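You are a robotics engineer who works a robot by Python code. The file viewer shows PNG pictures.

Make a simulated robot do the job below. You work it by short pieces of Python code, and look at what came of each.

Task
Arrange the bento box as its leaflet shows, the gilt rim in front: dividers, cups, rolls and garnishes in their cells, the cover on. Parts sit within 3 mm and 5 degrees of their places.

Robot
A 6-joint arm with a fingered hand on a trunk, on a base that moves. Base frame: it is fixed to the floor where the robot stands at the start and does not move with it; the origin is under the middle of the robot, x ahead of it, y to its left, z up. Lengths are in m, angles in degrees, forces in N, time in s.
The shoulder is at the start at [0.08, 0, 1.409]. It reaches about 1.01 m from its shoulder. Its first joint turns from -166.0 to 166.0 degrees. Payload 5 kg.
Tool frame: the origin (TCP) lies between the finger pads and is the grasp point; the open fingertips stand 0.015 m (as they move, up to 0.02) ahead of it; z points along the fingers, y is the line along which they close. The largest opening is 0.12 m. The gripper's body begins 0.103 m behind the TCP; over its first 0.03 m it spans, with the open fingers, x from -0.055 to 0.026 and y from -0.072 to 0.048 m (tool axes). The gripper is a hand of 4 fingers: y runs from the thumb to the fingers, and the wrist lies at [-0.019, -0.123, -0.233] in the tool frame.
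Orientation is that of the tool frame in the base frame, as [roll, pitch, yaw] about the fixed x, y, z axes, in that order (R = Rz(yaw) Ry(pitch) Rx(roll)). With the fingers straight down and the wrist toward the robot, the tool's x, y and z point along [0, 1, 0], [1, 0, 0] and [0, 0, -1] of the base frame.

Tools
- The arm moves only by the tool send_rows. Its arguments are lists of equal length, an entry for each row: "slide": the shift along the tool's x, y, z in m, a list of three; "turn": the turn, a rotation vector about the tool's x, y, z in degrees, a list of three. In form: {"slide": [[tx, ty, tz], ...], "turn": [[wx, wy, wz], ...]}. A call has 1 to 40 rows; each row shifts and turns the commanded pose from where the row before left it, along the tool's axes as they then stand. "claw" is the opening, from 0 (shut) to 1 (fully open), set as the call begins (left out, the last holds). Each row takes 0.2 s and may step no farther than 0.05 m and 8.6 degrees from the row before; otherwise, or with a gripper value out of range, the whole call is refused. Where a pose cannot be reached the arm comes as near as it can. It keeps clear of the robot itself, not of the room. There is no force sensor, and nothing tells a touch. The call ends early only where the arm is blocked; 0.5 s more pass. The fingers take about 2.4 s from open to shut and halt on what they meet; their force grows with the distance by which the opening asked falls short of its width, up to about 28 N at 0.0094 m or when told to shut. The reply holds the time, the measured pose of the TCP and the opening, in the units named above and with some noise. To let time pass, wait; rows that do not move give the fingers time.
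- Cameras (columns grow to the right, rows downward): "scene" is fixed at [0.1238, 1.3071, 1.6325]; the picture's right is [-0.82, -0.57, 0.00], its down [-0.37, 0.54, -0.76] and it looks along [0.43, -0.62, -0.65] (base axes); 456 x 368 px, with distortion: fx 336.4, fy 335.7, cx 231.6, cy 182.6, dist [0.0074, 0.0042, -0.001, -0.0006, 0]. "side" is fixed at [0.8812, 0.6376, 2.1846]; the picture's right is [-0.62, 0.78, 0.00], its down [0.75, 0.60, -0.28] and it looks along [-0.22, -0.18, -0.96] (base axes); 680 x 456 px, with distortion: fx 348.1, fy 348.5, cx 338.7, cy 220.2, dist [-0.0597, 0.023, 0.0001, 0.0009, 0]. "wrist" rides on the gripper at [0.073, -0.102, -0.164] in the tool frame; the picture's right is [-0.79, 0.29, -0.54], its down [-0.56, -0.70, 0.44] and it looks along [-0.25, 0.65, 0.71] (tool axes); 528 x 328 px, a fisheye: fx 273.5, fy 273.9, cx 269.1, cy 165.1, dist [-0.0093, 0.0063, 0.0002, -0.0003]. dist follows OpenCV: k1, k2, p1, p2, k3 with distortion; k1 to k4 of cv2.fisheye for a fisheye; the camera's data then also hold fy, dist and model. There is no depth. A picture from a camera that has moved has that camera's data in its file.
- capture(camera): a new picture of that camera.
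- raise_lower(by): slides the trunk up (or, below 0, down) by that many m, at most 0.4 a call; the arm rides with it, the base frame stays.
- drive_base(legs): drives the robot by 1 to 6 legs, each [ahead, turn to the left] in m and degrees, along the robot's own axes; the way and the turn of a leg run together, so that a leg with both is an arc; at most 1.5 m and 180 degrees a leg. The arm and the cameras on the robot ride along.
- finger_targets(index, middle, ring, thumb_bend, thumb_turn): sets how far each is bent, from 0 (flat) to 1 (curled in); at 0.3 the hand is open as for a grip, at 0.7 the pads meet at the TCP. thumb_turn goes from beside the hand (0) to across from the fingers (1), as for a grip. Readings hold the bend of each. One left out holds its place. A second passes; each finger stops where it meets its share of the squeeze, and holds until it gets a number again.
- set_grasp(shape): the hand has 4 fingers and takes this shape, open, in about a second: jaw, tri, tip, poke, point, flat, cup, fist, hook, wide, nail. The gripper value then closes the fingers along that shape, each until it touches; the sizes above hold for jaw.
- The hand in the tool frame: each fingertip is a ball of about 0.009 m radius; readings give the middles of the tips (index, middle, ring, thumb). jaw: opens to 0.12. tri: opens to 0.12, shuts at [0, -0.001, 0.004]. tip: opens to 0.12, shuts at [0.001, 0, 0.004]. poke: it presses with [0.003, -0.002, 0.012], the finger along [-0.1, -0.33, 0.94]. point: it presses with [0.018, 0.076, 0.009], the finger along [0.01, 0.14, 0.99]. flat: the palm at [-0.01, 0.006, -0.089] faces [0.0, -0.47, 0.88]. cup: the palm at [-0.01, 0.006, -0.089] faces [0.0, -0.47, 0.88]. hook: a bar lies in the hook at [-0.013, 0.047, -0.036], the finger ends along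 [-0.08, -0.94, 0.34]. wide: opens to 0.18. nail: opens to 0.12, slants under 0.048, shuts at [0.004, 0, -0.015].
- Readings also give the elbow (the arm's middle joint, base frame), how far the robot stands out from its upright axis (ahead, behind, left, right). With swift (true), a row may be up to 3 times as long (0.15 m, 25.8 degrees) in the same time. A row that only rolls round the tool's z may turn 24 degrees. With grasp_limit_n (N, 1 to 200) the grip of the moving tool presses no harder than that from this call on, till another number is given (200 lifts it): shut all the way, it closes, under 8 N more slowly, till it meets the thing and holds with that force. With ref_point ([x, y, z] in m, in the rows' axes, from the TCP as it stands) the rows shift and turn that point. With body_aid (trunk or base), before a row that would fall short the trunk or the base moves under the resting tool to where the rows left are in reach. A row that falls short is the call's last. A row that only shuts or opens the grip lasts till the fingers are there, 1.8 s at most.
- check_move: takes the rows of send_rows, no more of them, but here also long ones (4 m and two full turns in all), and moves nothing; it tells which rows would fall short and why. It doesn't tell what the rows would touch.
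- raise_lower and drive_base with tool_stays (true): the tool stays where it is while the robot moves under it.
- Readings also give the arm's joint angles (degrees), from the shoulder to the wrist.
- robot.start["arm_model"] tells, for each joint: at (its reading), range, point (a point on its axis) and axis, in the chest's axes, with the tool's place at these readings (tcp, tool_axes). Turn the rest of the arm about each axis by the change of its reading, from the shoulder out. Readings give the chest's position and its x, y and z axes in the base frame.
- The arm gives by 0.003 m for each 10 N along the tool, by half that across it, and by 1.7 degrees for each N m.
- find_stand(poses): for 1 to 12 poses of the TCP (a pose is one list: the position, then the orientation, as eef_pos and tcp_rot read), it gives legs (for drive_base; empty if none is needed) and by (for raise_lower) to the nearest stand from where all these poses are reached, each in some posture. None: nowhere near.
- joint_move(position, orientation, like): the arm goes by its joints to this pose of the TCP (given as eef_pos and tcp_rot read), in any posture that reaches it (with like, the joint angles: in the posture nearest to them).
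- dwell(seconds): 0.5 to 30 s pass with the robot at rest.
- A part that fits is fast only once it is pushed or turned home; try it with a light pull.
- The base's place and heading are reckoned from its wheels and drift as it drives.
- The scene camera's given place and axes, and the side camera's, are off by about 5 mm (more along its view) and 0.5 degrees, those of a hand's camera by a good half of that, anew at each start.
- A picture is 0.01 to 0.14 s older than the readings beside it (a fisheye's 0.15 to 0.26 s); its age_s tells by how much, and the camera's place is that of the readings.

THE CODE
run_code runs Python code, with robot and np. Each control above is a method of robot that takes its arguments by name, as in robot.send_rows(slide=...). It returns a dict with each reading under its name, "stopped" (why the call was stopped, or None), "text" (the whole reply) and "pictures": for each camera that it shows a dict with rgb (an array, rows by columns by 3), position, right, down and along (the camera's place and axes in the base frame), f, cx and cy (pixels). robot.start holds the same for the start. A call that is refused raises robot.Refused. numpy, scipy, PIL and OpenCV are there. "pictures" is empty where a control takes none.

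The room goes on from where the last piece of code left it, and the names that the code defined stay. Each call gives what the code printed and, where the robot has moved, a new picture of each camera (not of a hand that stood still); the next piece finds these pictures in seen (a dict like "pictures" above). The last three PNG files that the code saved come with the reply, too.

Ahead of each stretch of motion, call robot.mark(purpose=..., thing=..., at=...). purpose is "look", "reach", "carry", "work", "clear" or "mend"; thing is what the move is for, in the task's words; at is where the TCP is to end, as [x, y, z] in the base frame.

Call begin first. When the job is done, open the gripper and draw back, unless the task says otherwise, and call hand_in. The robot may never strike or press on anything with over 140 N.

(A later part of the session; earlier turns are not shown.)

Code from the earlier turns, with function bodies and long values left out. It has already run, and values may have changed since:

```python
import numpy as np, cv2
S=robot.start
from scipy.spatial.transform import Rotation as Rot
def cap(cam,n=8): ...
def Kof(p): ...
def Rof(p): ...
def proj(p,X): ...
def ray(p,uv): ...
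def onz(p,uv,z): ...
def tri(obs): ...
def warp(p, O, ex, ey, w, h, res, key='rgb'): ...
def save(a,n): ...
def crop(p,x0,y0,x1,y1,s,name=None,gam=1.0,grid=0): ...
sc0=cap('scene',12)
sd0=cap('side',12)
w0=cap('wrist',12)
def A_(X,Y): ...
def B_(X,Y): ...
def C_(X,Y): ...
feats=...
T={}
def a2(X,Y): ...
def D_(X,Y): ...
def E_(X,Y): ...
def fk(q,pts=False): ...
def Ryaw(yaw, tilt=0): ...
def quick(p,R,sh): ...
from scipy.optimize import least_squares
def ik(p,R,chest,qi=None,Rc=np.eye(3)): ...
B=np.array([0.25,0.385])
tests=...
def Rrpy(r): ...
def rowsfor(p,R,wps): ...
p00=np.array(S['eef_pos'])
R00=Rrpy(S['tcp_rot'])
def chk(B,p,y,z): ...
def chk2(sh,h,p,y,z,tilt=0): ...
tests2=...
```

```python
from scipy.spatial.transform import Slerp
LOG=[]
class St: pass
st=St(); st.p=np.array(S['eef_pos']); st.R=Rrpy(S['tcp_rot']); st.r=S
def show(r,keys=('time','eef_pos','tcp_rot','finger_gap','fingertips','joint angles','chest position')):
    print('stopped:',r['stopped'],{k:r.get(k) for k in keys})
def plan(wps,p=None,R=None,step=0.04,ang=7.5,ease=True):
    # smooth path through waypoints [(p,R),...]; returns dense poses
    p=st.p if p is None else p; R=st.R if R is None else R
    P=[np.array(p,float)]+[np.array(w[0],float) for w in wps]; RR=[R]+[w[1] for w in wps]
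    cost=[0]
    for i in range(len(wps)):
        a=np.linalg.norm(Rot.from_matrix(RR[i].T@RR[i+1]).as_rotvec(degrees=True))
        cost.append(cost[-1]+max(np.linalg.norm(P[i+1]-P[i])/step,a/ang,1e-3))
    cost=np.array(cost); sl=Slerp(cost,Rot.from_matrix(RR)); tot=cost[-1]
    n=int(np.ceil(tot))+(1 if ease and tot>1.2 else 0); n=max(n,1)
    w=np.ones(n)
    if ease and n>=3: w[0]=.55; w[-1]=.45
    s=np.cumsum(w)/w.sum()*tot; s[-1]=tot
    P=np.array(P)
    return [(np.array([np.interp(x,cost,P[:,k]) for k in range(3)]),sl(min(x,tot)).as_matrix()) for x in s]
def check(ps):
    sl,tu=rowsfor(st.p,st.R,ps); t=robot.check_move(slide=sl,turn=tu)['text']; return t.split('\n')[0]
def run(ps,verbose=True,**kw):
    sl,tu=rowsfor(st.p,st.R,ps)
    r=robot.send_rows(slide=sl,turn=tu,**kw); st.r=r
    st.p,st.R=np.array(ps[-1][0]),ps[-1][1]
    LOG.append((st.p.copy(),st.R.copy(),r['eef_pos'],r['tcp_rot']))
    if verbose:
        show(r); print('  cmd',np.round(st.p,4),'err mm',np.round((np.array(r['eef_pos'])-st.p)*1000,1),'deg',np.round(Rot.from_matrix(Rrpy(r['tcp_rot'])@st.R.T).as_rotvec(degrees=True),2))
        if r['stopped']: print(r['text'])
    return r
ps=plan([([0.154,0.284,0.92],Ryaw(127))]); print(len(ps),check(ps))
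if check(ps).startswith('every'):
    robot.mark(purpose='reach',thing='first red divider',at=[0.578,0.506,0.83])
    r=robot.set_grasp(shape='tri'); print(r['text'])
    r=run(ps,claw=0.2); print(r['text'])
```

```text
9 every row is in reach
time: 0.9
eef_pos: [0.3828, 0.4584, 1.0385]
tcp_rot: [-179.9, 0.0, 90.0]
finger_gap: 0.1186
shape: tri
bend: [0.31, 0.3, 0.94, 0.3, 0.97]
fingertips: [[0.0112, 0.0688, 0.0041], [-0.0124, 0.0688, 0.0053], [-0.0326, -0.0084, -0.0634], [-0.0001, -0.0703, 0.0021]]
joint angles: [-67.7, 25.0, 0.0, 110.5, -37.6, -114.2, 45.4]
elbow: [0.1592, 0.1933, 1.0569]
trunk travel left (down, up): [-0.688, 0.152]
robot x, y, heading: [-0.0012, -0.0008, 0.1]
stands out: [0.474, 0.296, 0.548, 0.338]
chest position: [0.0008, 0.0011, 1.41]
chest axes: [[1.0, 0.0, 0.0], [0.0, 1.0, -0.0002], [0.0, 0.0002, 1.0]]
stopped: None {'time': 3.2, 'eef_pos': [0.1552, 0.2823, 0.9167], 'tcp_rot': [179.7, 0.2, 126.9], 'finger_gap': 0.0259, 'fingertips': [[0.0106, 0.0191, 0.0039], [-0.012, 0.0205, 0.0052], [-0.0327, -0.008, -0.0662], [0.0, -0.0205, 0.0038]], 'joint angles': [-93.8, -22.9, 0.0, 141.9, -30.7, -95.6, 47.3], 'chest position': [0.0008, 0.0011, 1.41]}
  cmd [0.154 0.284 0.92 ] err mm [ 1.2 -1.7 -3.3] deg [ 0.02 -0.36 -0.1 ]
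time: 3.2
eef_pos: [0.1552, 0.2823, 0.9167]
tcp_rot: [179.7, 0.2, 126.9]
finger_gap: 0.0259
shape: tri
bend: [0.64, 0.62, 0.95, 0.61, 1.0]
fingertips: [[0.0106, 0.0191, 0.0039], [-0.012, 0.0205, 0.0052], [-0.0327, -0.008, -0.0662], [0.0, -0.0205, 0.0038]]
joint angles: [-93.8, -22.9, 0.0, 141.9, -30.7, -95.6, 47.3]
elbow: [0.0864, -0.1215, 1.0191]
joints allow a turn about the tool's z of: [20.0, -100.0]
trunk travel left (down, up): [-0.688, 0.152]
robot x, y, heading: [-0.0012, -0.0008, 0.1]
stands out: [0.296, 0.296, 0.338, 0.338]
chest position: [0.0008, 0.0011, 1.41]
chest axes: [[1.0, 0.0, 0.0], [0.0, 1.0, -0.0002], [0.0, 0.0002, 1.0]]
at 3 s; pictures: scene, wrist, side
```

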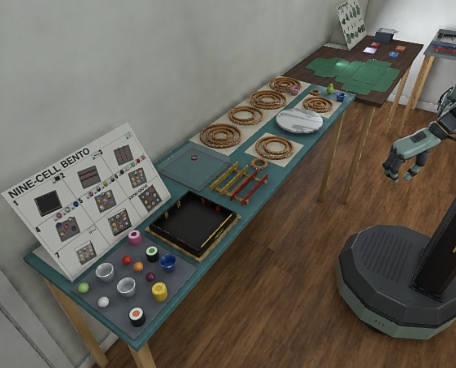

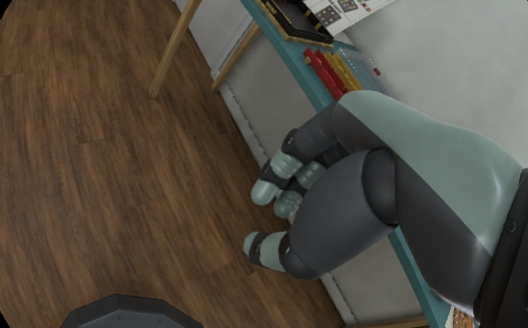

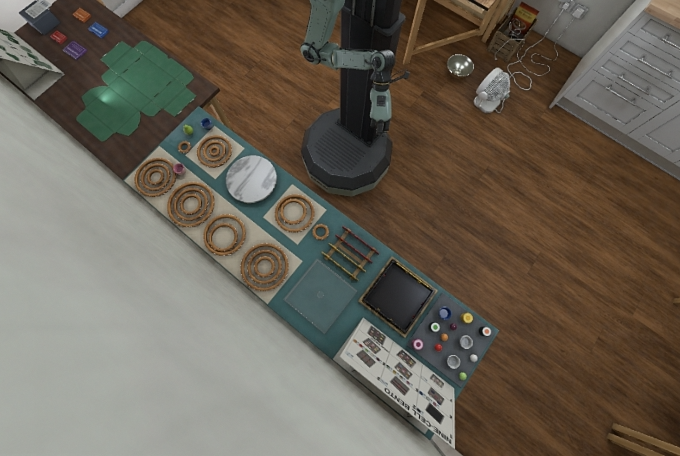

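```python
r=robot.capture(camera='wrist'); print(r.keys(), r['text'], {k:v for k,v in r['pictures']['wrist'].items() if k!='rgb'})
sc1=cap('scene',12); sd1=cap('side',12); w1=cap('wrist',8)
# camera mount in tool frame from the start data
Rc_t=R00.T@Rof(S['pictures']['wrist']).T; pc_t=R00.T@(S['pictures']['wrist']['position']-p00); print(pc_t,Rc_t.T)
def toolpose(p):
    R=Rof(p).T@Rc_t.T; U,_,V=np.linalg.svd(R); R=U@V
    return p['position']-R@pc_t,R
print(toolpose(w1)[0],Rot.from_matrix(toolpose(w1)[1]).as_euler('xyz',degrees=True))
r=robot.drive_base(legs=[[0,58],[0.503,0],[0,-95]]); print(r['text'])
```

```text
dict_keys(['stopped', 'text', 'taken', 'pictures']) taken {'position': array([0.0292, 0.2799, 1.0781]), 'right': array([ 0.7013, -0.4591,  0.5453]), 'down': array([-0.2221, -0.8677, -0.4446]), 'along': array([ 0.6773,  0.1906, -0.7105]), 'f': 273.5, 'cx': 269.1, 'cy': 165.1, 'fy': 273.9, 'dist': array([-0.0093,  0.0063,  0.0002, -0.0003]), 'model': 'fisheye', 'age_s': 0.185}
[ 0.0716     -0.10118486 -0.16312365] [[-0.7897      0.28645359 -0.54250078]
 [-0.5588     -0.70072732  0.44332367]
 [-0.2532      0.65334622  0.71346078]]
[0.15379613 0.28356453 0.91550653] [1.79793322e+02 1.30992390e-01 1.26951976e+02]
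time: 14.1
eef_pos: [0.5627, 0.5584, 0.9175]
tcp_rot: [179.9, 0.2, 90.4]
finger_gap: 0.0254
shape: tri
bend: [0.62, 0.62, 0.95, 0.61, 1.0]
fingertips: [[0.0116, 0.0212, 0.0051], [-0.0122, 0.0203, 0.0054], [-0.0327, -0.0084, -0.0644], [-0.0001, -0.0215, 0.0025]]
joint angles: [-93.6, -22.8, 0.0, 141.9, -30.5, -95.7, 47.2]
elbow: [0.2665, 0.2749, 1.0194]
trunk travel left (down, up): [-0.688, 0.152]
robot x, y, heading: [0.2708, 0.4232, -36.3]
stands out: [0.296, 0.296, 0.338, 0.338]
chest position: [0.2695, 0.4232, 1.4081]
chest axes: [[0.8038, -0.5949, 0.0], [0.5949, 0.8038, 0.0], [0.0, 0.0, 1.0]]
at 14 s; pictures: scene, wrist, side
```

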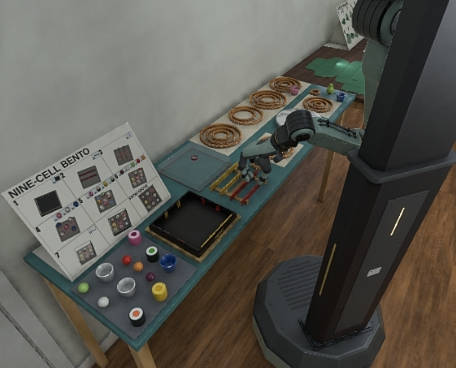

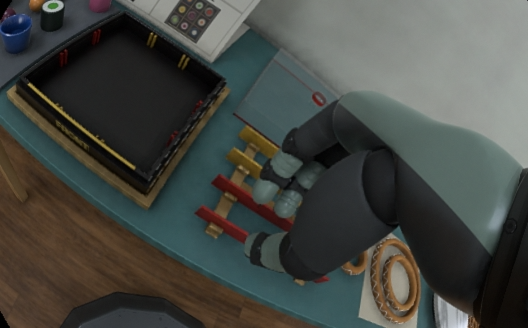

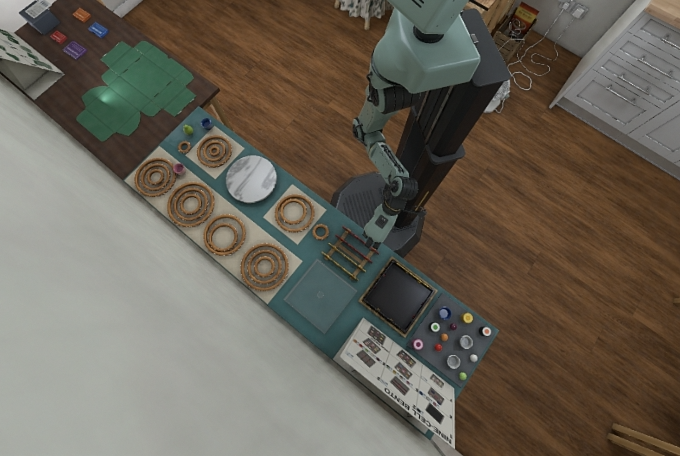

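```python
st.r=r; rD=r
for i in range(5):
    p=robot.capture(camera='wrist')['pictures']['wrist']; print(p['position'],p['along'],p['right'])
print(r['pictures']['wrist']['position'] if r['pictures'] else None, seen['wrist']['position'], seen['wrist']['along'])
w2=cap('wrist',12); sc2=cap('scene',12); sd2=cap('side',12)
crop(w2,0,0,264,230,6,'a.png',.7,10)
crop(w2,170,40,400,300,6,'b.png',.7,10)
for k in ('boardFL','boardFR','boardBR','red1_L','red1_R','red2_L','y1_L','y2_L','knob','giltL','giltR','blue_cup','green_roll'): print(k,proj(w2,T[k]).round(1))
```

```text
[0.46   0.631  1.0801] [ 0.656  -0.2492 -0.7124] [ 0.2928 -0.7861  0.5444]
[0.46   0.631  1.0801] [ 0.656  -0.2492 -0.7124] [ 0.2928 -0.7861  0.5444]
[0.46   0.631  1.0801] [ 0.656  -0.2492 -0.7124] [ 0.2928 -0.7861  0.5444]
[0.46   0.631  1.0801] [ 0.656  -0.2492 -0.7124] [ 0.2928 -0.7861  0.5444]
[0.46   0.631  1.0801] [ 0.656  -0.2492 -0.7124] [ 0.2928 -0.7861  0.5444]
None [0.46   0.631  1.0801] [ 0.656  -0.2492 -0.7124]
boardFL [[-2.8 98.3]]
boardFR [[138.1 215.1]]
boardBR [[224.4  91.3]]
red1_L [[194. 214.]]
red1_R [[324.3 286.9]]
red2_L [[212.  181.2]]
y1_L [[226.7 152.8]]
y2_L [[240.8 130.3]]
knob [[317.5  99.3]]
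giltL [[17.7 89.3]]
giltR [[126.7 177.8]]
blue_cup [[ 6.1 29.2]]
green_roll [[43.7  8.5]]
at 14 s; pictures: a.png, b.png
```

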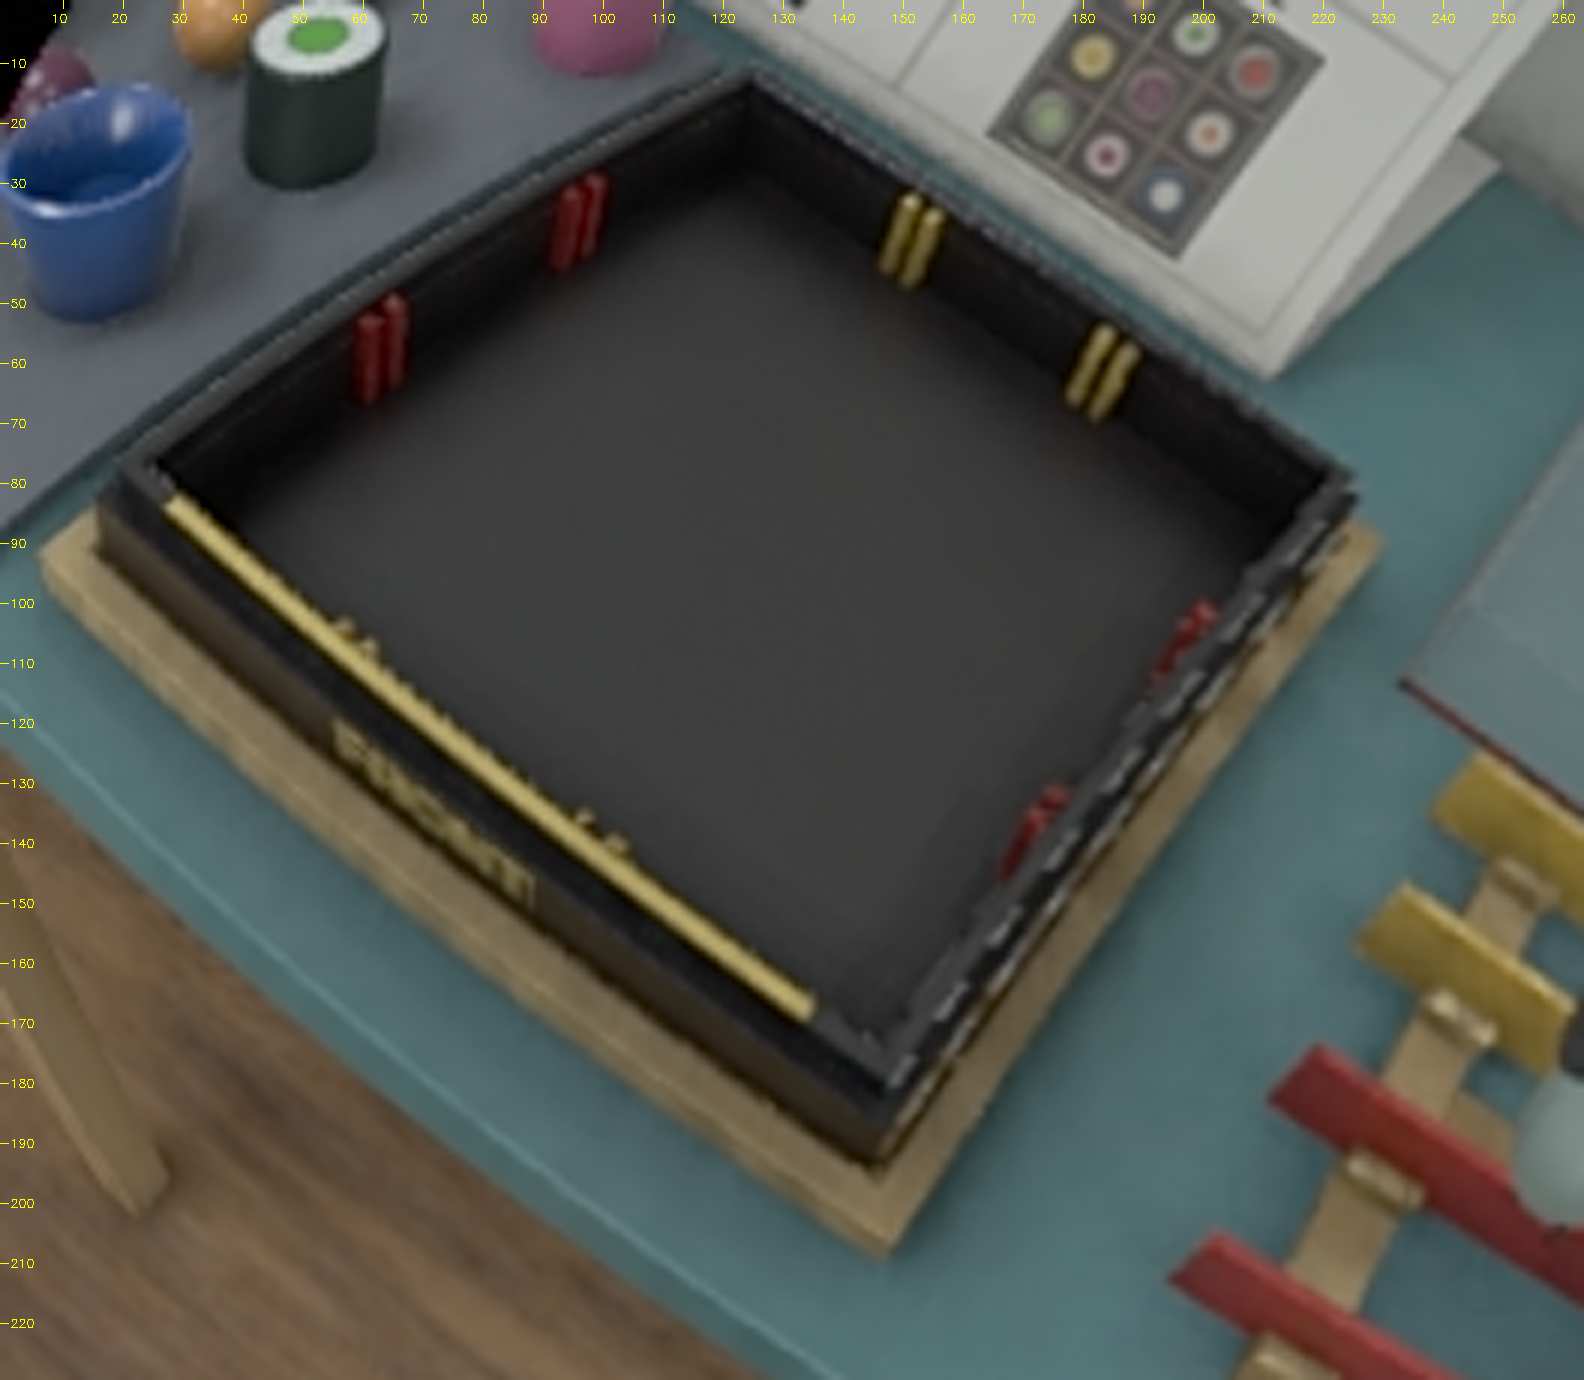

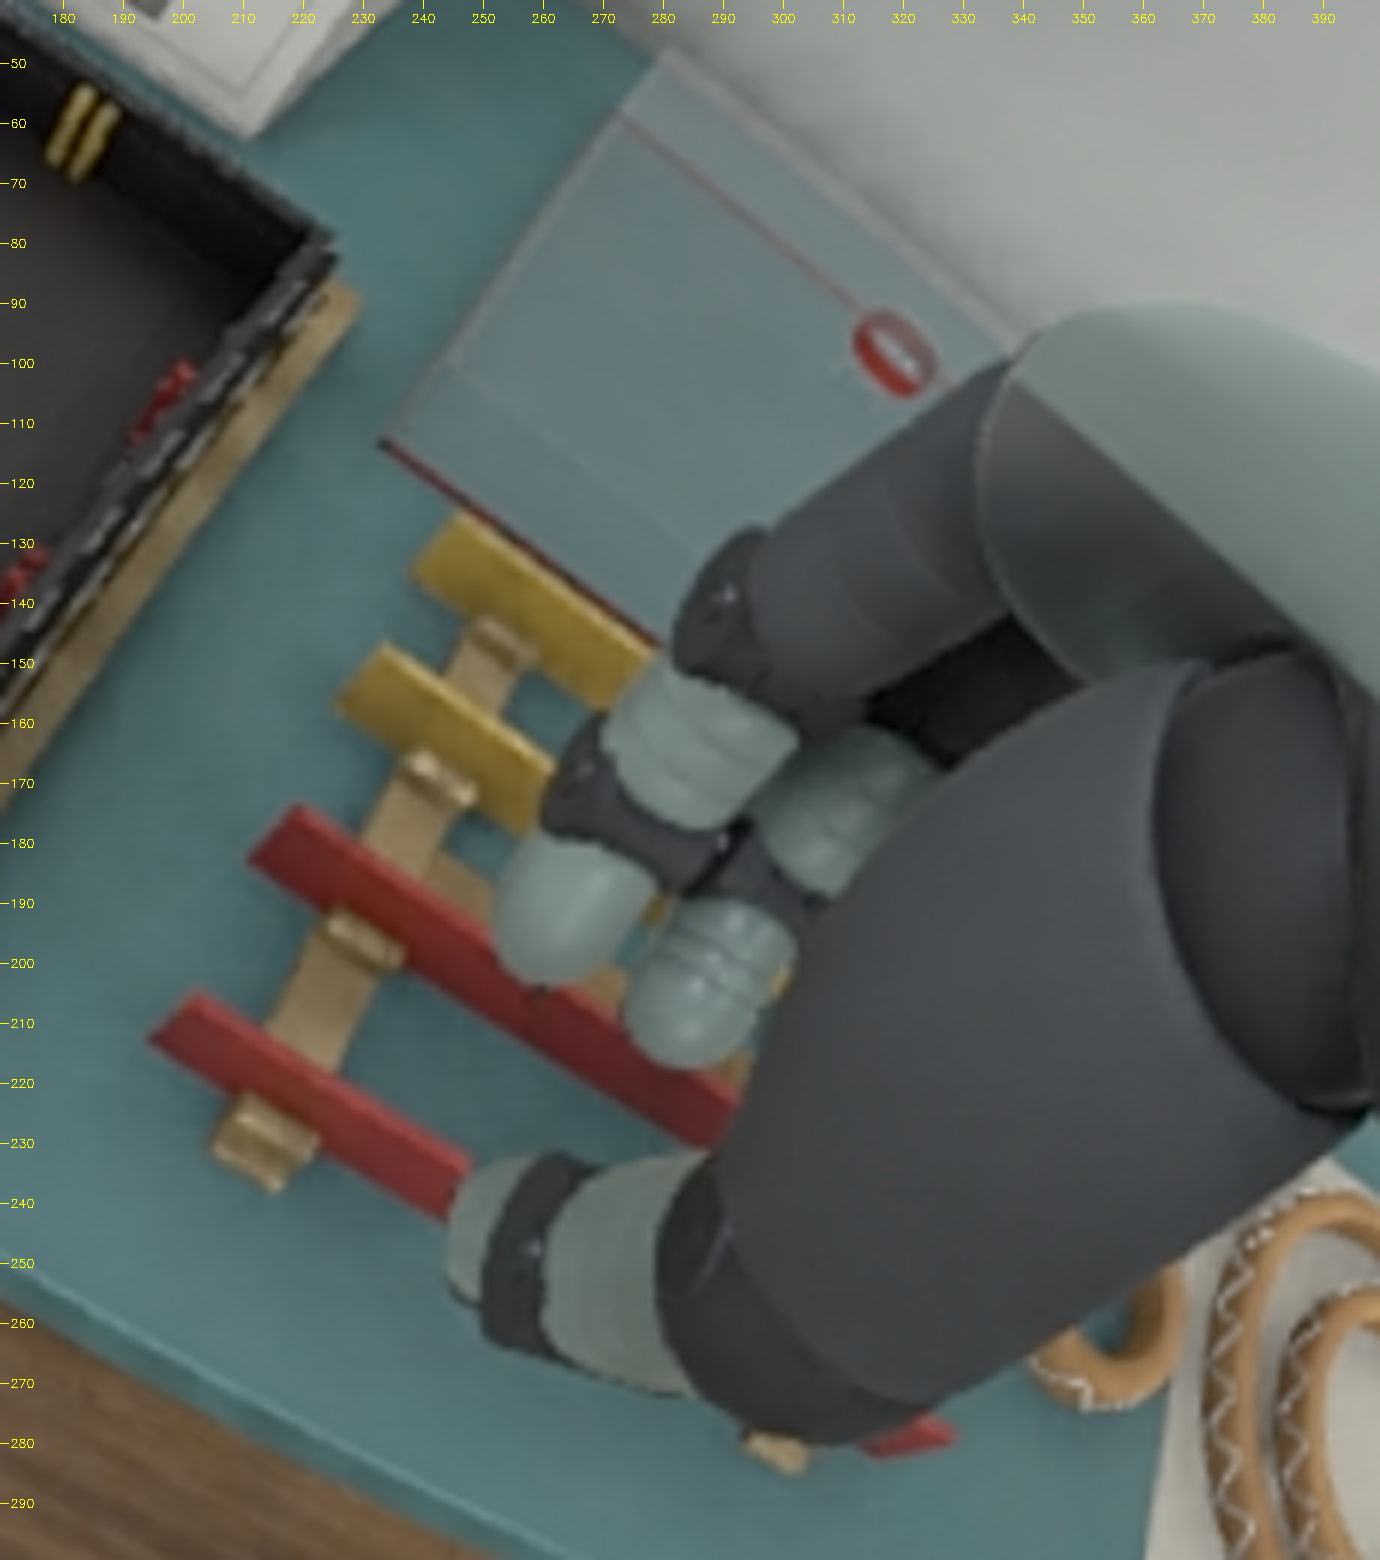

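```python
pc_n=np.array([0.073,-0.102,-0.164])
Rc_n=np.array([[-0.7897,0.2870,-0.5420],[-0.5588,-0.7010,0.4428],[-0.2532,0.6528,0.7140]]).T
U,_,V=np.linalg.svd(Rc_n); Rc_n=U@V
def toolpose(p):
    R=Rof(p).T@Rc_n.T; U,_,V=np.linalg.svd(R); R=U@V
    return p['position']-R@pc_n,R
VIEWS={'sc':(sc0,'scene',0),'sd':(sd0,'side',0),'w0':(w0,'wrist',0),'w1':(w1,'wrist',0),'w2':(w2,'wrist',1)}
def rv(v): return Rot.from_rotvec(np.radians(v)).as_matrix()
def camof(name,G):
    p,kind,ep=VIEWS[name]; q=dict(p); pos=np.array(p['position'],float); Rc=Rof(p).T; U,_,V=np.linalg.svd(Rc); Rc=U@V
    if kind=='wrist':
        tp,tR=toolpose(p); n=G.get('n_'+name,np.zeros(6)); tp=tp+n[:3]; tR=rv(n[3:])@tR
        m=G['mount']; pos=tp+tR@(pc_n+m[:3]); Rc=tR@rv(m[3:])@Rc_n
    else:
        d=G[kind]; pos=pos+d[:3]; Rc=rv(d[3:])@Rc
    if ep==0:
        D=G['drift']; Rz=rv([0,0,D[2]]); c=np.array([0.27,0.42,0]); pos=Rz@(pos-c)+c+[D[0],D[1],0]; Rc=Rz@Rc
    q['position']=pos; q['right'],q['down'],q['along']=Rc.T
    return q
def solve(G,prior,resfun,free,loss='soft_l1'):
    keys=list(free); sz=[np.size(G[k]) for k in keys]
    x0=np.concatenate([np.atleast_1d(G[k]).astype(float) for k in keys])
    def un(x):
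        H=dict(G); i=0
        for k,n in zip(keys,sz): H[k]=x[i:i+n].copy() if np.ndim(G[k]) else float(x[i]); i+=n
        return H
    def f(x):
        H=un(x); r=resfun(H)
        if loss: r=np.sign(r)*np.sqrt(2*4*(np.sqrt(1+r*r/4)-1))
        return np.concatenate([r]+[np.atleast_1d((H[k]-prior[k][0])/prior[k][1]) for k in keys if k in prior])
    s=least_squares(f,x0,x_scale='jac',max_nfev=40)
    try: sd=un(np.sqrt(np.abs(np.diag(np.linalg.pinv(s.jac.T@s.jac)))))
    except Exception: sd=None
    return un(s.x),sd
G={'mount':np.zeros(6),'scene':np.zeros(6),'side':np.zeros(6),'drift':np.zeros(3)}
PR={'mount':(np.zeros(6),np.array([.003]*3+[.3]*3)),'scene':(np.zeros(6),np.array([.006]*3+[.5]*3)),'side':(np.zeros(6),np.array([.005,.005,.008]+[.5]*3)),'drift':(np.zeros(3),np.array([.015,.015,1.5]))}
def addview(name,p):
    VIEWS[name]=(p,'wrist',1) if name not in VIEWS else VIEWS[name]
    G['n_'+name]=np.zeros(6); PR['n_'+name]=(np.zeros(6),np.array([.0007]*3+[.08]*3))
for n in ('w0','w1','w2'): addview(n,VIEWS[n][0])
nm={id(sc0):'sc',id(sd0):'sd',id(w0):'w0'}
OBS=[]
for k,o in feats.items():
    for p,uv in o: OBS.append((k,nm[id(p)],uv))
a_=lambda X,Y:np.array([X/6-.5,Y/6-.5]); b_=lambda X,Y:np.array([170+X/6-.5,40+Y/6-.5])
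for k,uv in {'boardFL':a_(40,553),'boardFR':a_(885,1236),'boardBR':a_(1383,540),'giltL':a_(172,502),'giltR':a_(809,1009),'green_roll':a_(318,35),'blue_cup':a_(96,150),'leafBR':a_(1272,380),
  'red1_L':b_(196,991),'red2_L':b_(298,804),'y1_L':b_(386,644),'y2_L':b_(461,511),'red1_R':b_(958,1434),'knob':b_(897,348)}.items(): OBS.append((k,'w2',uv))
for k in feats: G['P_'+k]=T[k].copy()
# fingertips seen in the wrist pictures
TIPS=[('w2',rD['fingertips'][0],b_(553,929)),('w2',rD['fingertips'][1],b_(683,1012))]
def res_pts(H):
    C={n:camof(n,H) for n in VIEWS}; r=[]
    for k,v,uv in OBS: r.append((proj(C[v],H['P_'+k])[0]-uv)/0.5)
    for v,t,uv in TIPS:
        tp,tR=toolpose(VIEWS[v][0]); n=H['n_'+v]; r.append((proj(C[v],tp+n[:3]+rv(n[3:])@tR@np.array(t))[0]-uv)/1.5)
    return np.concatenate(r)
G,sd=solve(G,PR,res_pts,list(G))
np.set_printoptions(precision=4,suppress=True,linewidth=160)
for k in G: print(k,G[k],sd[k] if not k.startswith('P_') else sd[k].round(4))
r=res_pts(G).reshape(-1,2)*.5
print([(o[0],o[1],x.round(1).tolist()) for o,x in zip(OBS,r) if np.abs(x).max()>.5], r[-2:]*3)
```

```text
mount [ 0.0009 -0.0016  0.0006 -0.0857  0.0249 -0.0633] [0.0015 0.0018 0.0023 0.2299 0.2302 0.2247]
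scene [ 0.0038 -0.002  -0.0004  0.1982  0.0384 -0.0611] [0.0044 0.0046 0.0045 0.2304 0.289  0.2293]
side [ 0.001   0.0024  0.0039  0.0512  0.1191 -0.0464] [0.0046 0.0045 0.0055 0.2021 0.2338 0.2437]
drift [ 0.0132 -0.0044 -0.011 ] [0.0018 0.0019 0.1682]
n_w0 [-0.     -0.     -0.0001 -0.0334  0.0147  0.0072] [0.0007 0.0007 0.0006 0.0744 0.0754 0.0787]
n_w1 [ 0. -0.  0. -0.  0.  0.] [0.0007 0.0007 0.0007 0.08   0.08   0.08  ]
n_w2 [-0.      0.      0.0001  0.0328 -0.0246 -0.0015] [0.0007 0.0007 0.0006 0.0752 0.0768 0.0799]
P_boardFL [0.5593 0.8641 0.8134] [0.0025 0.002  0.0034]
P_boardFR [0.5614 0.6425 0.8127] [0.0023 0.0015 0.0036]
P_boardBL [0.7814 0.8656 0.8139] [0.0034 0.0023 0.0043]
P_boardBR [0.7838 0.6445 0.8136] [0.0034 0.0018 0.0036]
P_matFR [0.5534 0.8826 0.8045] [0.0026 0.002  0.0036]
P_matFL [0.5453 1.1322 0.8119] [0.0034 0.0027 0.0047]
P_matBL [0.7969 1.1331 0.8024] [0.0041 0.0029 0.0047]
P_green_roll [0.6831 0.9282 0.8424] [0.0029 0.0021 0.0034]
P_yellow_roll [0.5797 1.0068 0.8428] [0.0029 0.0023 0.0036]
P_salmon_roll [0.5765 1.0901 0.8422] [0.0033 0.0026 0.0044]
P_pink_roll [0.773  0.9138 0.8428] [0.0034 0.0023 0.0041]
P_blue_cup [0.6193 0.9289 0.8427] [0.0027 0.0021 0.0033]
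P_silverA [0.6557 1.0497 0.8438] [0.0034 0.0025 0.0042]
P_silverB [0.7421 1.0503 0.8423] [0.0036 0.0025 0.0043]
P_red [0.7332 0.984  0.8212] [0.0035 0.0024 0.0043]
P_orange [0.6886 0.981  0.8214] [0.0033 0.0024 0.0043]
P_purple [0.6359 0.9865 0.8215] [0.0032 0.0023 0.0043]
P_white [0.6823 1.1098 0.821 ] [0.0037 0.0027 0.0045]
P_green [0.7604 1.1128 0.8211] [0.0039 0.0028 0.0045]
P_knob [0.8577 0.519  0.8579] [0.0035 0.0021 0.0033]
P_red1_L [0.5891 0.5952 0.8305] [0.0024 0.0016 0.0035]
P_red1_R [0.5907 0.4128 0.8307] [0.0025 0.0023 0.0035]
P_red2_L [0.6336 0.5956 0.8305] [0.0026 0.0016 0.0035]
P_red2_R [0.6361 0.4128 0.8275] [0.003  0.0023 0.0038]
P_y1_L [0.6774 0.5965 0.8318] [0.0028 0.0016 0.0034]
P_y1_R [0.681  0.4136 0.8315] [0.0031 0.0023 0.0038]
P_y2_L [0.7228 0.5966 0.831 ] [0.003  0.0017 0.0034]
P_y2_R [0.7254 0.4136 0.8295] [0.0033 0.0024 0.0038]
P_giltL [0.5748 0.8316 0.8381] [0.0024 0.0019 0.0033]
P_giltR [0.5769 0.6722 0.8373] [0.0024 0.0015 0.0034]
P_leafBR [0.8219 0.697  0.8051] [0.0034 0.0019 0.0036]
P_leafBL [0.8134 1.1159 0.8076] [0.0041 0.0029 0.0046]
P_tableFL [0.533  1.1377 0.8054] [0.0034 0.0027 0.0048]
[('boardFR', 'sc', [-0.5, 0.1]), ('boardBR', 'w0', [0.3, 0.5]), ('knob', 'sc', [0.2, 0.8]), ('giltR', 'sd', [1.2, 0.8])] [[-0.5434 -1.2216]
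 [ 0.3295  1.1781]]
at 14 s; pictures: none, as the robot has not moved
```

```python
def tile(items,name,cols=3):
    h=max(a.shape[0] for a in items); w=max(a.shape[1] for a in items)
    rows=(len(items)+cols-1)//cols; out=np.zeros((rows*h,cols*w,3),np.uint8)
    for i,a in enumerate(items): out[(i//cols)*h:(i//cols)*h+a.shape[0],(i%cols)*w:(i%cols)*w+a.shape[1]]=a
    save(out,name)
def zc(p,cx,cy,r=15,s=14,gam=.6,grid=5): return crop(p,max(cx-r,0),max(cy-r,0),cx+r,cy+r,s,None,gam,grid)
tile([zc(w2,63,57),zc(w2,96,36),zc(w2,151,39),zc(w2,183,61),zc(w0,89,37),zc(w0,109,25),zc(w0,145,28),zc(w0,166,41),zc(sc0,166,214),zc(sc0,178,203),zc(sc0,202,200),zc(sc0,217,207)],'a.png',4)
tile([zc(w2,204,212,20,14),zc(w2,220,180,20,14),zc(w2,238,150,20,14),zc(w2,196,106,20,14),zc(w2,172,137,20,14),zc(w2,100,138,20,14)],'b.png',3)
```

```text
at 14 s; pictures: a.png, b.png
```

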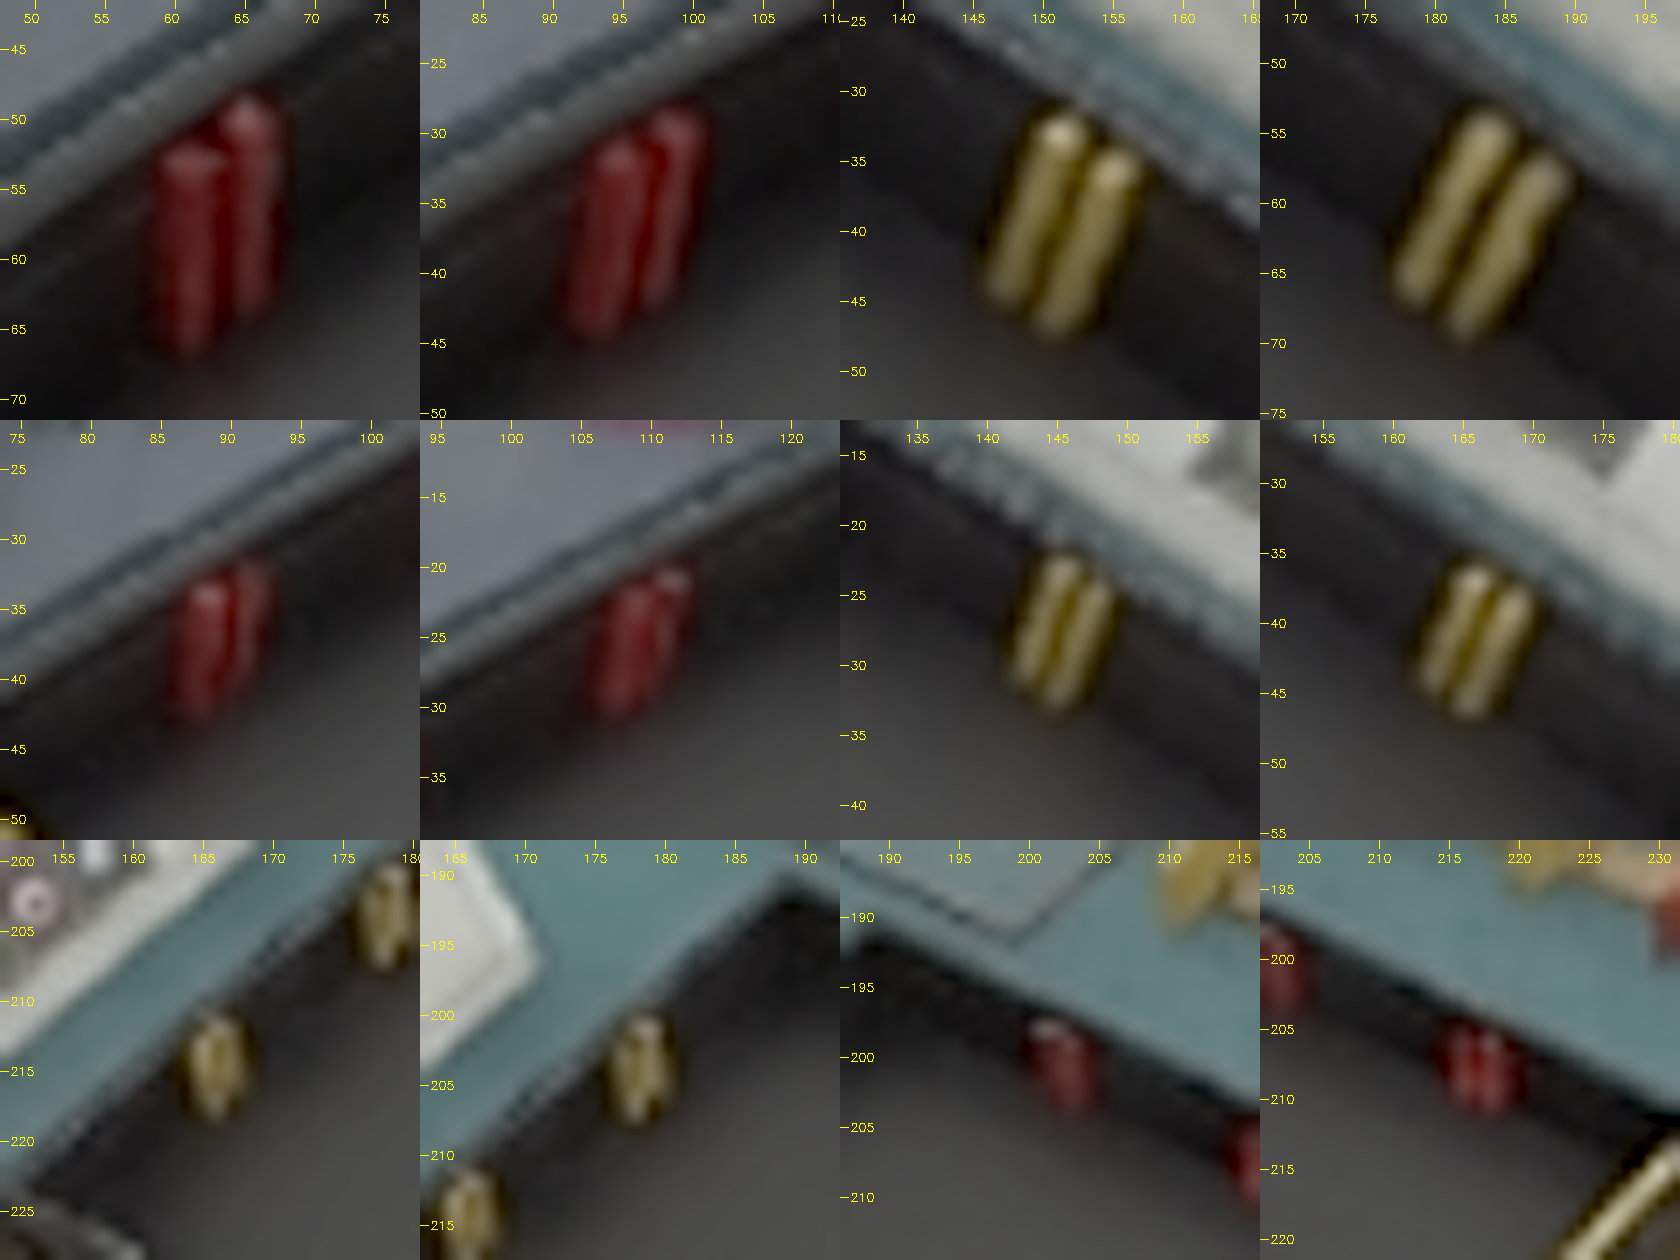

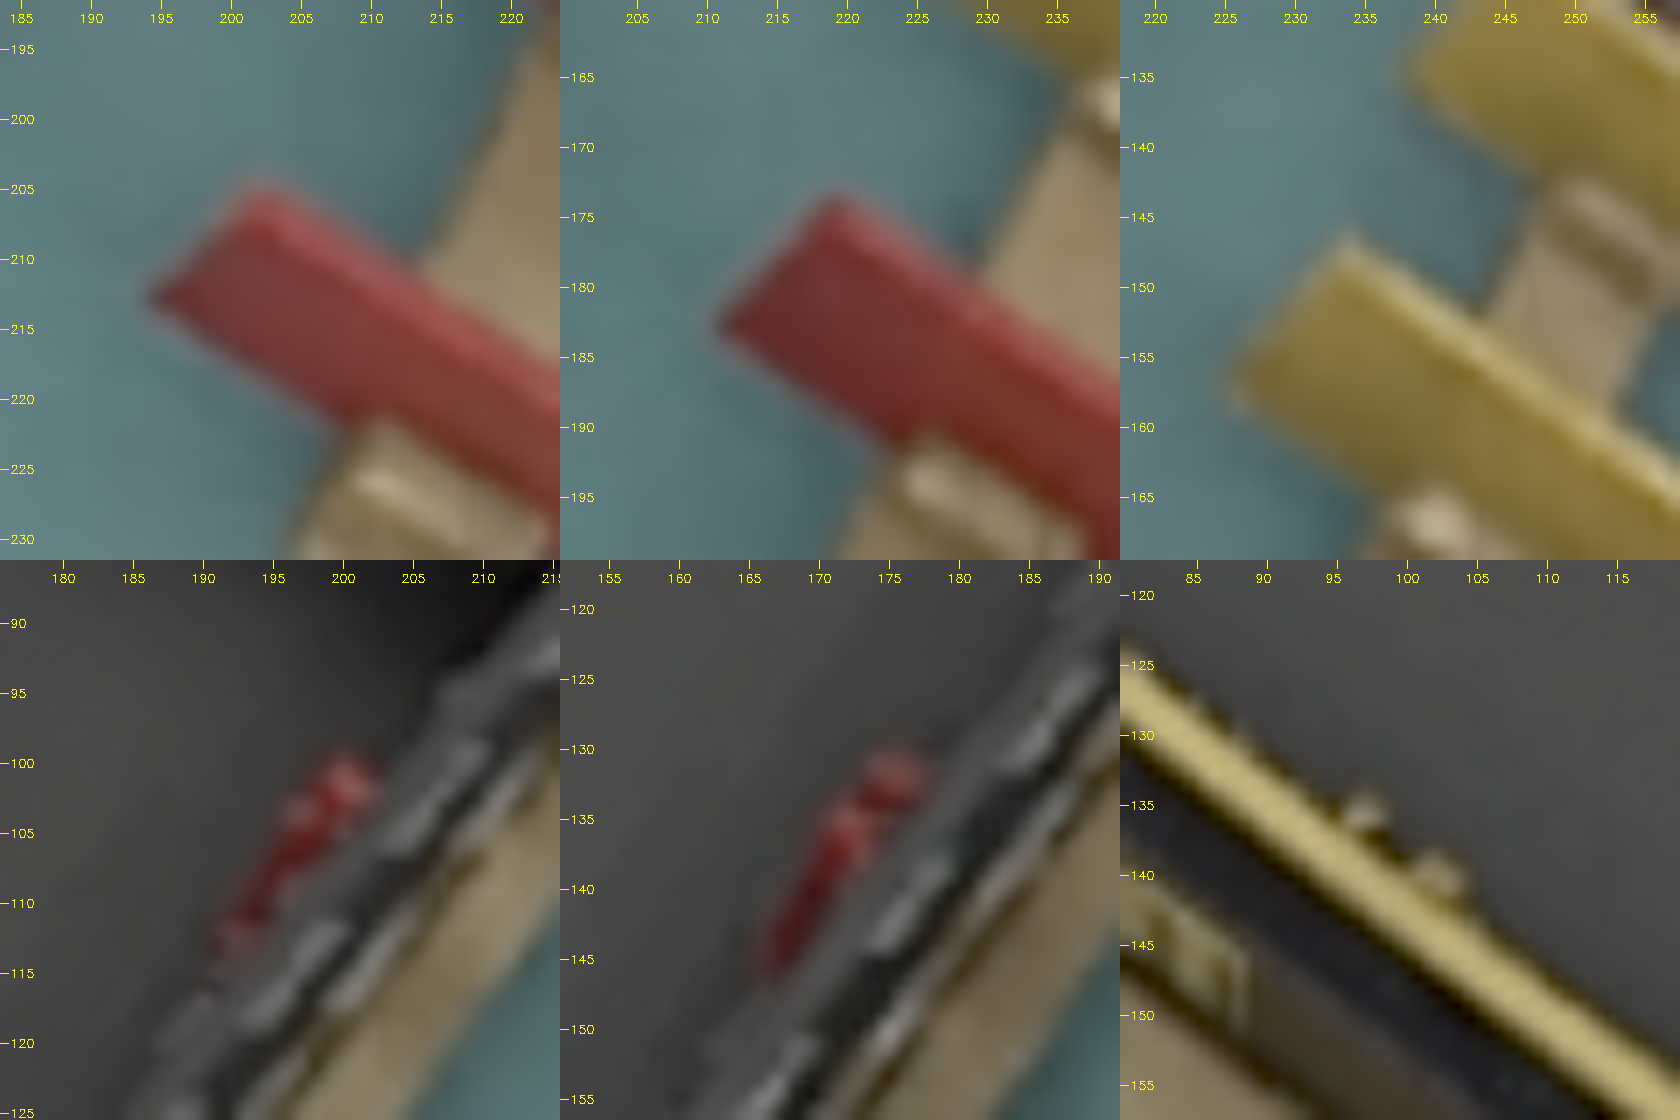

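```python
def Rz(a): return rv([0,0,a])
def bx(H,l): b=H['box']; return np.array(l,float)@Rz(b[2]).T+[b[0],b[1],0]
G.update(box=np.array([0.671,0.754,0.3]),rib=np.array([0.089,0.03,0.0035,0.832,0.813]),board=np.array([0.111,0.8135]),gilt=np.array([0.095,0.08,0.8375]))
def rib(wall,s,k,top):
    def f(H):
        hw,c,g,zt,zf=H['rib']; a=s*c+k*g; z=zt if top else zf
        return bx(H,{'L':[a,hw,z],'R':[a,-hw,z],'B':[hw,a,z],'F':[-hw,a,z]}[wall])
    return f
MO=[]  # (function, view, uv, sigma)
def mo(f,v,uv,s=.5): MO.append((f,v,np.array(uv,float),s))
for v,w,s,k,top,uv in [('w2','L',-1,-1,1,(61.3,53)),('w2','L',-1,1,1,(65.2,49.8)),('w2','L',1,-1,1,(94.6,32)),('w2','L',1,1,1,(98.7,29.5)),
 ('w2','B',1,1,1,(151.2,33)),('w2','B',1,-1,1,(155,35.6)),('w2','B',-1,1,1,(183.8,55)),('w2','B',-1,-1,1,(187.8,58)),('w2','R',1,1,1,(200.4,101.5)),('w2','R',-1,1,1,(175.6,132)),('w2','R',-1,-1,1,(172,136)),
 ('w2','F',-1,1,1,(97,135.7)),('w2','F',-1,-1,1,(102.3,140.3)),
 ('w2','L',-1,-1,0,(61,65.5)),('w2','L',-1,1,0,(65.5,63)),('w2','L',1,-1,0,(93.2,44)),('w2','L',1,1,0,(97.2,41.7)),('w2','B',1,1,0,(147,44.5)),('w2','B',1,-1,0,(150.8,47)),('w2','B',-1,1,0,(178.5,66.5)),('w2','B',-1,-1,0,(182.2,69)),
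 ('w0','L',-1,-1,1,(88.5,34)),('w0','L',-1,1,1,(91.5,32.3)),('w0','L',1,-1,1,(109,22.3)),('w0','L',1,1,1,(111.5,21)),('w0','B',1,1,1,(145.4,24)),('w0','B',1,-1,1,(148,25.8)),('w0','B',-1,1,1,(165.9,37)),('w0','B',-1,-1,1,(168.7,38.8)),
 ('w0','L',-1,-1,0,(87.7,42.3)),('w0','L',1,-1,0,(107.3,30)),('w0','B',1,1,0,(142.7,31.2)),('w0','B',1,-1,0,(145.1,32.8)),('w0','B',-1,1,0,(162.9,44.3)),('w0','B',-1,-1,0,(165.4,46)),
 ('sc','B',1,0,1,(165.8,211.6)),('sc','B',1,0,0,(165.8,217.3)),('sc','B',-1,0,1,(178.3,201)),('sc','B',-1,0,0,(178.2,206.7)),('sc','R',1,0,1,(202,198.2)),('sc','R',1,0,0,(202.8,203.3)),('sc','R',-1,0,1,(216.7,205.5)),('sc','R',-1,0,0,(217.2,210.3))]:
    mo(rib(w,s,k,top),v,uv)
keep=[]
for k,v,uv in OBS:
    if k.startswith('board'):
        sx={'F':-1,'B':1}[k[5]]; sy={'L':1,'R':-1}[k[6]]
        mo((lambda sx,sy:lambda H:bx(H,[sx*H['board'][0],sy*H['board'][0],H['board'][1]]))(sx,sy),v,uv,.7)
    elif k.startswith('gilt'):
        sy={'L':1,'R':-1}[k[4]]
        mo((lambda sy:lambda H:bx(H,[-H['gilt'][0],sy*H['gilt'][1],H['gilt'][2]]))(sy),v,uv,.8)
    elif k[:2] in('y1','y2') or k[:4] in('red1','red2'): pass
    else: keep.append((k,v,uv))
OBS=keep
for k in list(G):
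    if k.startswith('P_') and k[2:] not in {o[0] for o in OBS}: del G[k]
# ---- edge machinery
from scipy.ndimage import map_coordinates,gaussian_filter1d
def handmask(p):
    return None
def measure(p,X,kind='edge',w=3.0,mincon=12,chan=None):
    uv=proj(p,X); t=np.gradient(uv,axis=0); t/=np.linalg.norm(t,axis=1)[:,None]+1e-12; n=np.c_[t[:,1],-t[:,0]]
    s=np.arange(-w-1.5,w+1.51,.125); img=p['f32']; Hh,Ww=img.shape[:2]
    pts=uv[:,None,:]+s[None,:,None]*n[:,None,:]
    prof=cv2.remap(img,pts[...,0].astype(np.float32),pts[...,1].astype(np.float32),cv2.INTER_CUBIC)
    ok=(uv[:,0]>w+2)&(uv[:,0]<Ww-w-3)&(uv[:,1]>w+2)&(uv[:,1]<Hh-w-3); off=np.zeros(len(uv)); inn=np.abs(s)<=w
    for i in range(len(uv)):
        P=prof[i]
        if kind=='ridge':
            y=P@(chan if chan is not None else np.array([.4,.5,.1])); y=gaussian_filter1d(y,3); j=np.argmax(np.where(inn,y,-1e9)); base=max(y[:j+1].min(),y[j:].min()); con=y[j]-base; th=base+.4*con; g=y
        else:
            if chan is None: g=np.linalg.norm(gaussian_filter1d(P,3,axis=0,order=1)*8*np.array([1,1.2,.8]),axis=1)
            else: g=gaussian_filter1d(P@chan,3,order=1)*8
            j=np.argmax(np.where(inn,g,-1e9)); con=g[j]*1.8; th=.5*g[j]
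        a=j;b=j
        while a>0 and g[a-1]>th and g[a-1]<=g[a]+1e-6: a-=1
        while b<len(s)-1 and g[b+1]>th and g[b+1]<=g[b]+1e-6: b+=1
        ww=g[a:b+1]-th
        if con<mincon or ww.sum()<=0 or abs(s[j])>=w-1e-6: ok[i]=False; continue
        off[i]=(s[a:b+1]*ww).sum()/ww.sum()
    return uv+off[:,None]*n,n,ok
def seg(a,b,n=12,lo=.05,hi=.95): 
    t=np.linspace(lo,hi,n)[:,None]; return np.array(a,float)*(1-t)+np.array(b,float)*t
ED=[]
def ed(f,v,kind='edge',s=.4,tag='',**kw): ED.append(dict(f=f,v=v,kind=kind,s=s,kw=kw,tag=tag))
def remeasure(H,w=2.5,sel=None):
    C={n:camof(n,H) for n in VIEWS}
    for e in (ED if sel is None else sel):
        kw=dict(w=w); kw.update(e['kw']); e['m'],e['n'],e['ok']=measure(C[e['v']],e['f'](H),e['kind'],**kw)
def res_ed(H,C,sel=None):
    return [(((proj(C[e['v']],e['f'](H))-e['m'])*e['n']).sum(1)/e['s'])[e['ok']] for e in (ED if sel is None else sel)]
def res_all(H):
    C={n:camof(n,H) for n in VIEWS}; r=[]
    for k,v,uv in OBS: r.append((proj(C[v],H['P_'+k])[0]-uv)/0.5)
    for f,v,uv,s in MO: r.append((proj(C[v],f(H))[0]-uv)/s)
    for v,t,uv in TIPS:
        tp,tR=toolpose(VIEWS[v][0]); n=H['n_'+v]; r.append((proj(C[v],tp+n[:3]+rv(n[3:])@tR@np.array(t))[0]-uv)/1.5)
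    return np.concatenate(r+res_ed(H,C))
def overlay(v,H,box,s,name=None,sel=None,gam=.7,extra=()):
    c=camof(v,H); x0,y0,x1,y1=box; a=crop(c,x0,y0,x1,y1,s,None,gam,10)
    tf=lambda uv:((uv-[x0,y0]+.5)*s*16).round().astype(np.int32)
    for e in (ED if sel is None else sel):
        if e['v']!=v: continue
        cv2.polylines(a,[tf(proj(c,e['f'](H)))],False,(0,255,255),1,cv2.LINE_AA,4)
        if 'm' in e:
            for m in tf(e['m'][e['ok']]): cv2.circle(a,tuple(map(int,m)),24,(255,0,255),-1,cv2.LINE_AA,4)
    for f,vv,uv,_ in MO:
        if vv==v: cv2.circle(a,tuple(map(int,tf(proj(c,f(H)))[0])),30,(0,255,0),1,cv2.LINE_AA,4)
    for X in extra: cv2.polylines(a,[tf(proj(c,X))],False,(0,255,0),1,cv2.LINE_AA,4)
    if name: save(a,name)
    return a
# dividers in the rack: x,y,yaw each; common L/2, top, bottom, t/2
G['dv']=np.array([0.091,0.8305,0.8105,0.0015]); PR['dv']=(G['dv'].copy(),np.array([.01,.01,.01,.0003]))
for k,x in (('r1',.590),('r2',.635),('y1',.679),('y2',.724)): G[k]=np.array([x,.5045,.6])
def dpt(k,l): # l: (side -1..1, along -1..1, top 1 / bottom 0)
    def f(H):
        hl,zt,zb,ht=H['dv']; l_=np.array(l,float); d=H[k]
        return np.stack([l_[...,0]*ht,l_[...,1]*hl,zb+(zt-zb)*l_[...,2]],-1)@Rz(d[2]).T+[d[0],d[1],0]
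    return f
G,sd=solve(G,PR,res_all,[k for k in G if k not in('dv','r1','r2','y1','y2')])
for k in ('mount','drift','box','rib','board','gilt'): print(k,G[k],sd[k])
for k in ('r1','r2','y1','y2'):
    ed(dpt(k,seg([1,1,1],[1,-1,1],16)),'w0',tag=k) if k!='y2' else None
    ed(dpt(k,seg([-1,1,0],[-1,-1,0],16)),'w0',tag=k)
    for sy in (1,-1): ed(dpt(k,seg([-1,sy,0],[-1,sy,1],3,.3,.7) if sy==1 else seg([-1,sy,0],[-1,sy,1],3,.3,.7)),'w0',tag=k)
    ed(dpt(k,seg([-1,1,0],[-1,1,1],4,.25,.8)),'w2',tag=k)
    ed(dpt(k,seg([-1,1,0],[-1,.8,0],4,.2,.8)),'w2',tag=k)
    if k!='y2': ed(dpt(k,seg([1,1,1],[1,.5,1],8,.1,.9)),'w2',tag=k)
    ed(dpt(k,seg([0,1,.5],[0,-1,.5],14)),'sd','ridge',tag=k,chan=np.array([1,-.5,-.5]) if k[0]=='r' else np.array([.6,.4,-1]),s=.5)
    ed(dpt(k,seg([1,1,1],[1,-1,1],10)),'sc',tag=k,s=.6); ed(dpt(k,seg([-1,1,0],[-1,-1,0],10)),'sc',tag=k,s=.6)
ed(dpt('r1',seg([-1,-.9,0],[-1,-1,0],3,.1,.7)),'w2',tag='r1')
mo(dpt('r1',[0,-1,1]),'w2',b_(958,1434),.7)
for w in (2.5,1.8):
    remeasure(G,w); G,sd=solve(G,PR,res_all,list(G))
for k in ('mount','drift','box','rib','board','gilt','dv','r1','r2','y1','y2'): print(k,G[k],sd[k])
overlay('w0',G,(150,70,290,190),10,'a.png'); overlay('w2',G,(180,110,340,300),7,'b.png'); overlay('sc',G,(140,150,280,270),9,'c.png')
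```

```text
mount [ 0.0017 -0.002   0.0008 -0.1674 -0.2796 -0.1071] [0.0014 0.0018 0.0022 0.1519 0.1507 0.2281]
drift [ 0.012  -0.0043 -0.0433] [0.0021 0.0022 0.204 ]
box [0.6719 0.7534 0.6024] [0.0026 0.0015 0.2572]
rib [0.0904 0.0309 0.0038 0.8311 0.8087] [0.0006 0.0002 0.0002 0.0032 0.0034]
board [0.1112 0.8116] [0.0007 0.0033]
gilt [0.0956 0.0802 0.8351] [0.001  0.0007 0.0033]
mount [ 0.002  -0.0023  0.0006 -0.1856 -0.2846 -0.0614] [0.0014 0.0017 0.0021 0.1362 0.1357 0.2206]
drift [ 0.0116 -0.0028 -0.1545] [0.0015 0.0017 0.1384]
box [0.6721 0.7537 0.5598] [0.0024 0.0015 0.2481]
rib [0.0905 0.031  0.0038 0.8313 0.8089] [0.0005 0.0002 0.0002 0.0029 0.003 ]
board [0.1112 0.8119] [0.0006 0.003 ]
gilt [0.0957 0.0802 0.8354] [0.0009 0.0007 0.003 ]
dv [0.092  0.8303 0.8071 0.0015] [0.0005 0.0028 0.0029 0.0002]
r1 [0.5894 0.5032 0.6286] [0.0021 0.0016 0.2613]
r2 [0.6333 0.5039 0.0901] [0.0022 0.0016 0.2921]
y1 [0.679  0.5046 0.9877] [0.0023 0.0017 0.3056]
y2 [0.7234 0.505  0.4669] [0.0025 0.0017 0.3445]
at 14 s; pictures: a.png, b.png, c.png
```

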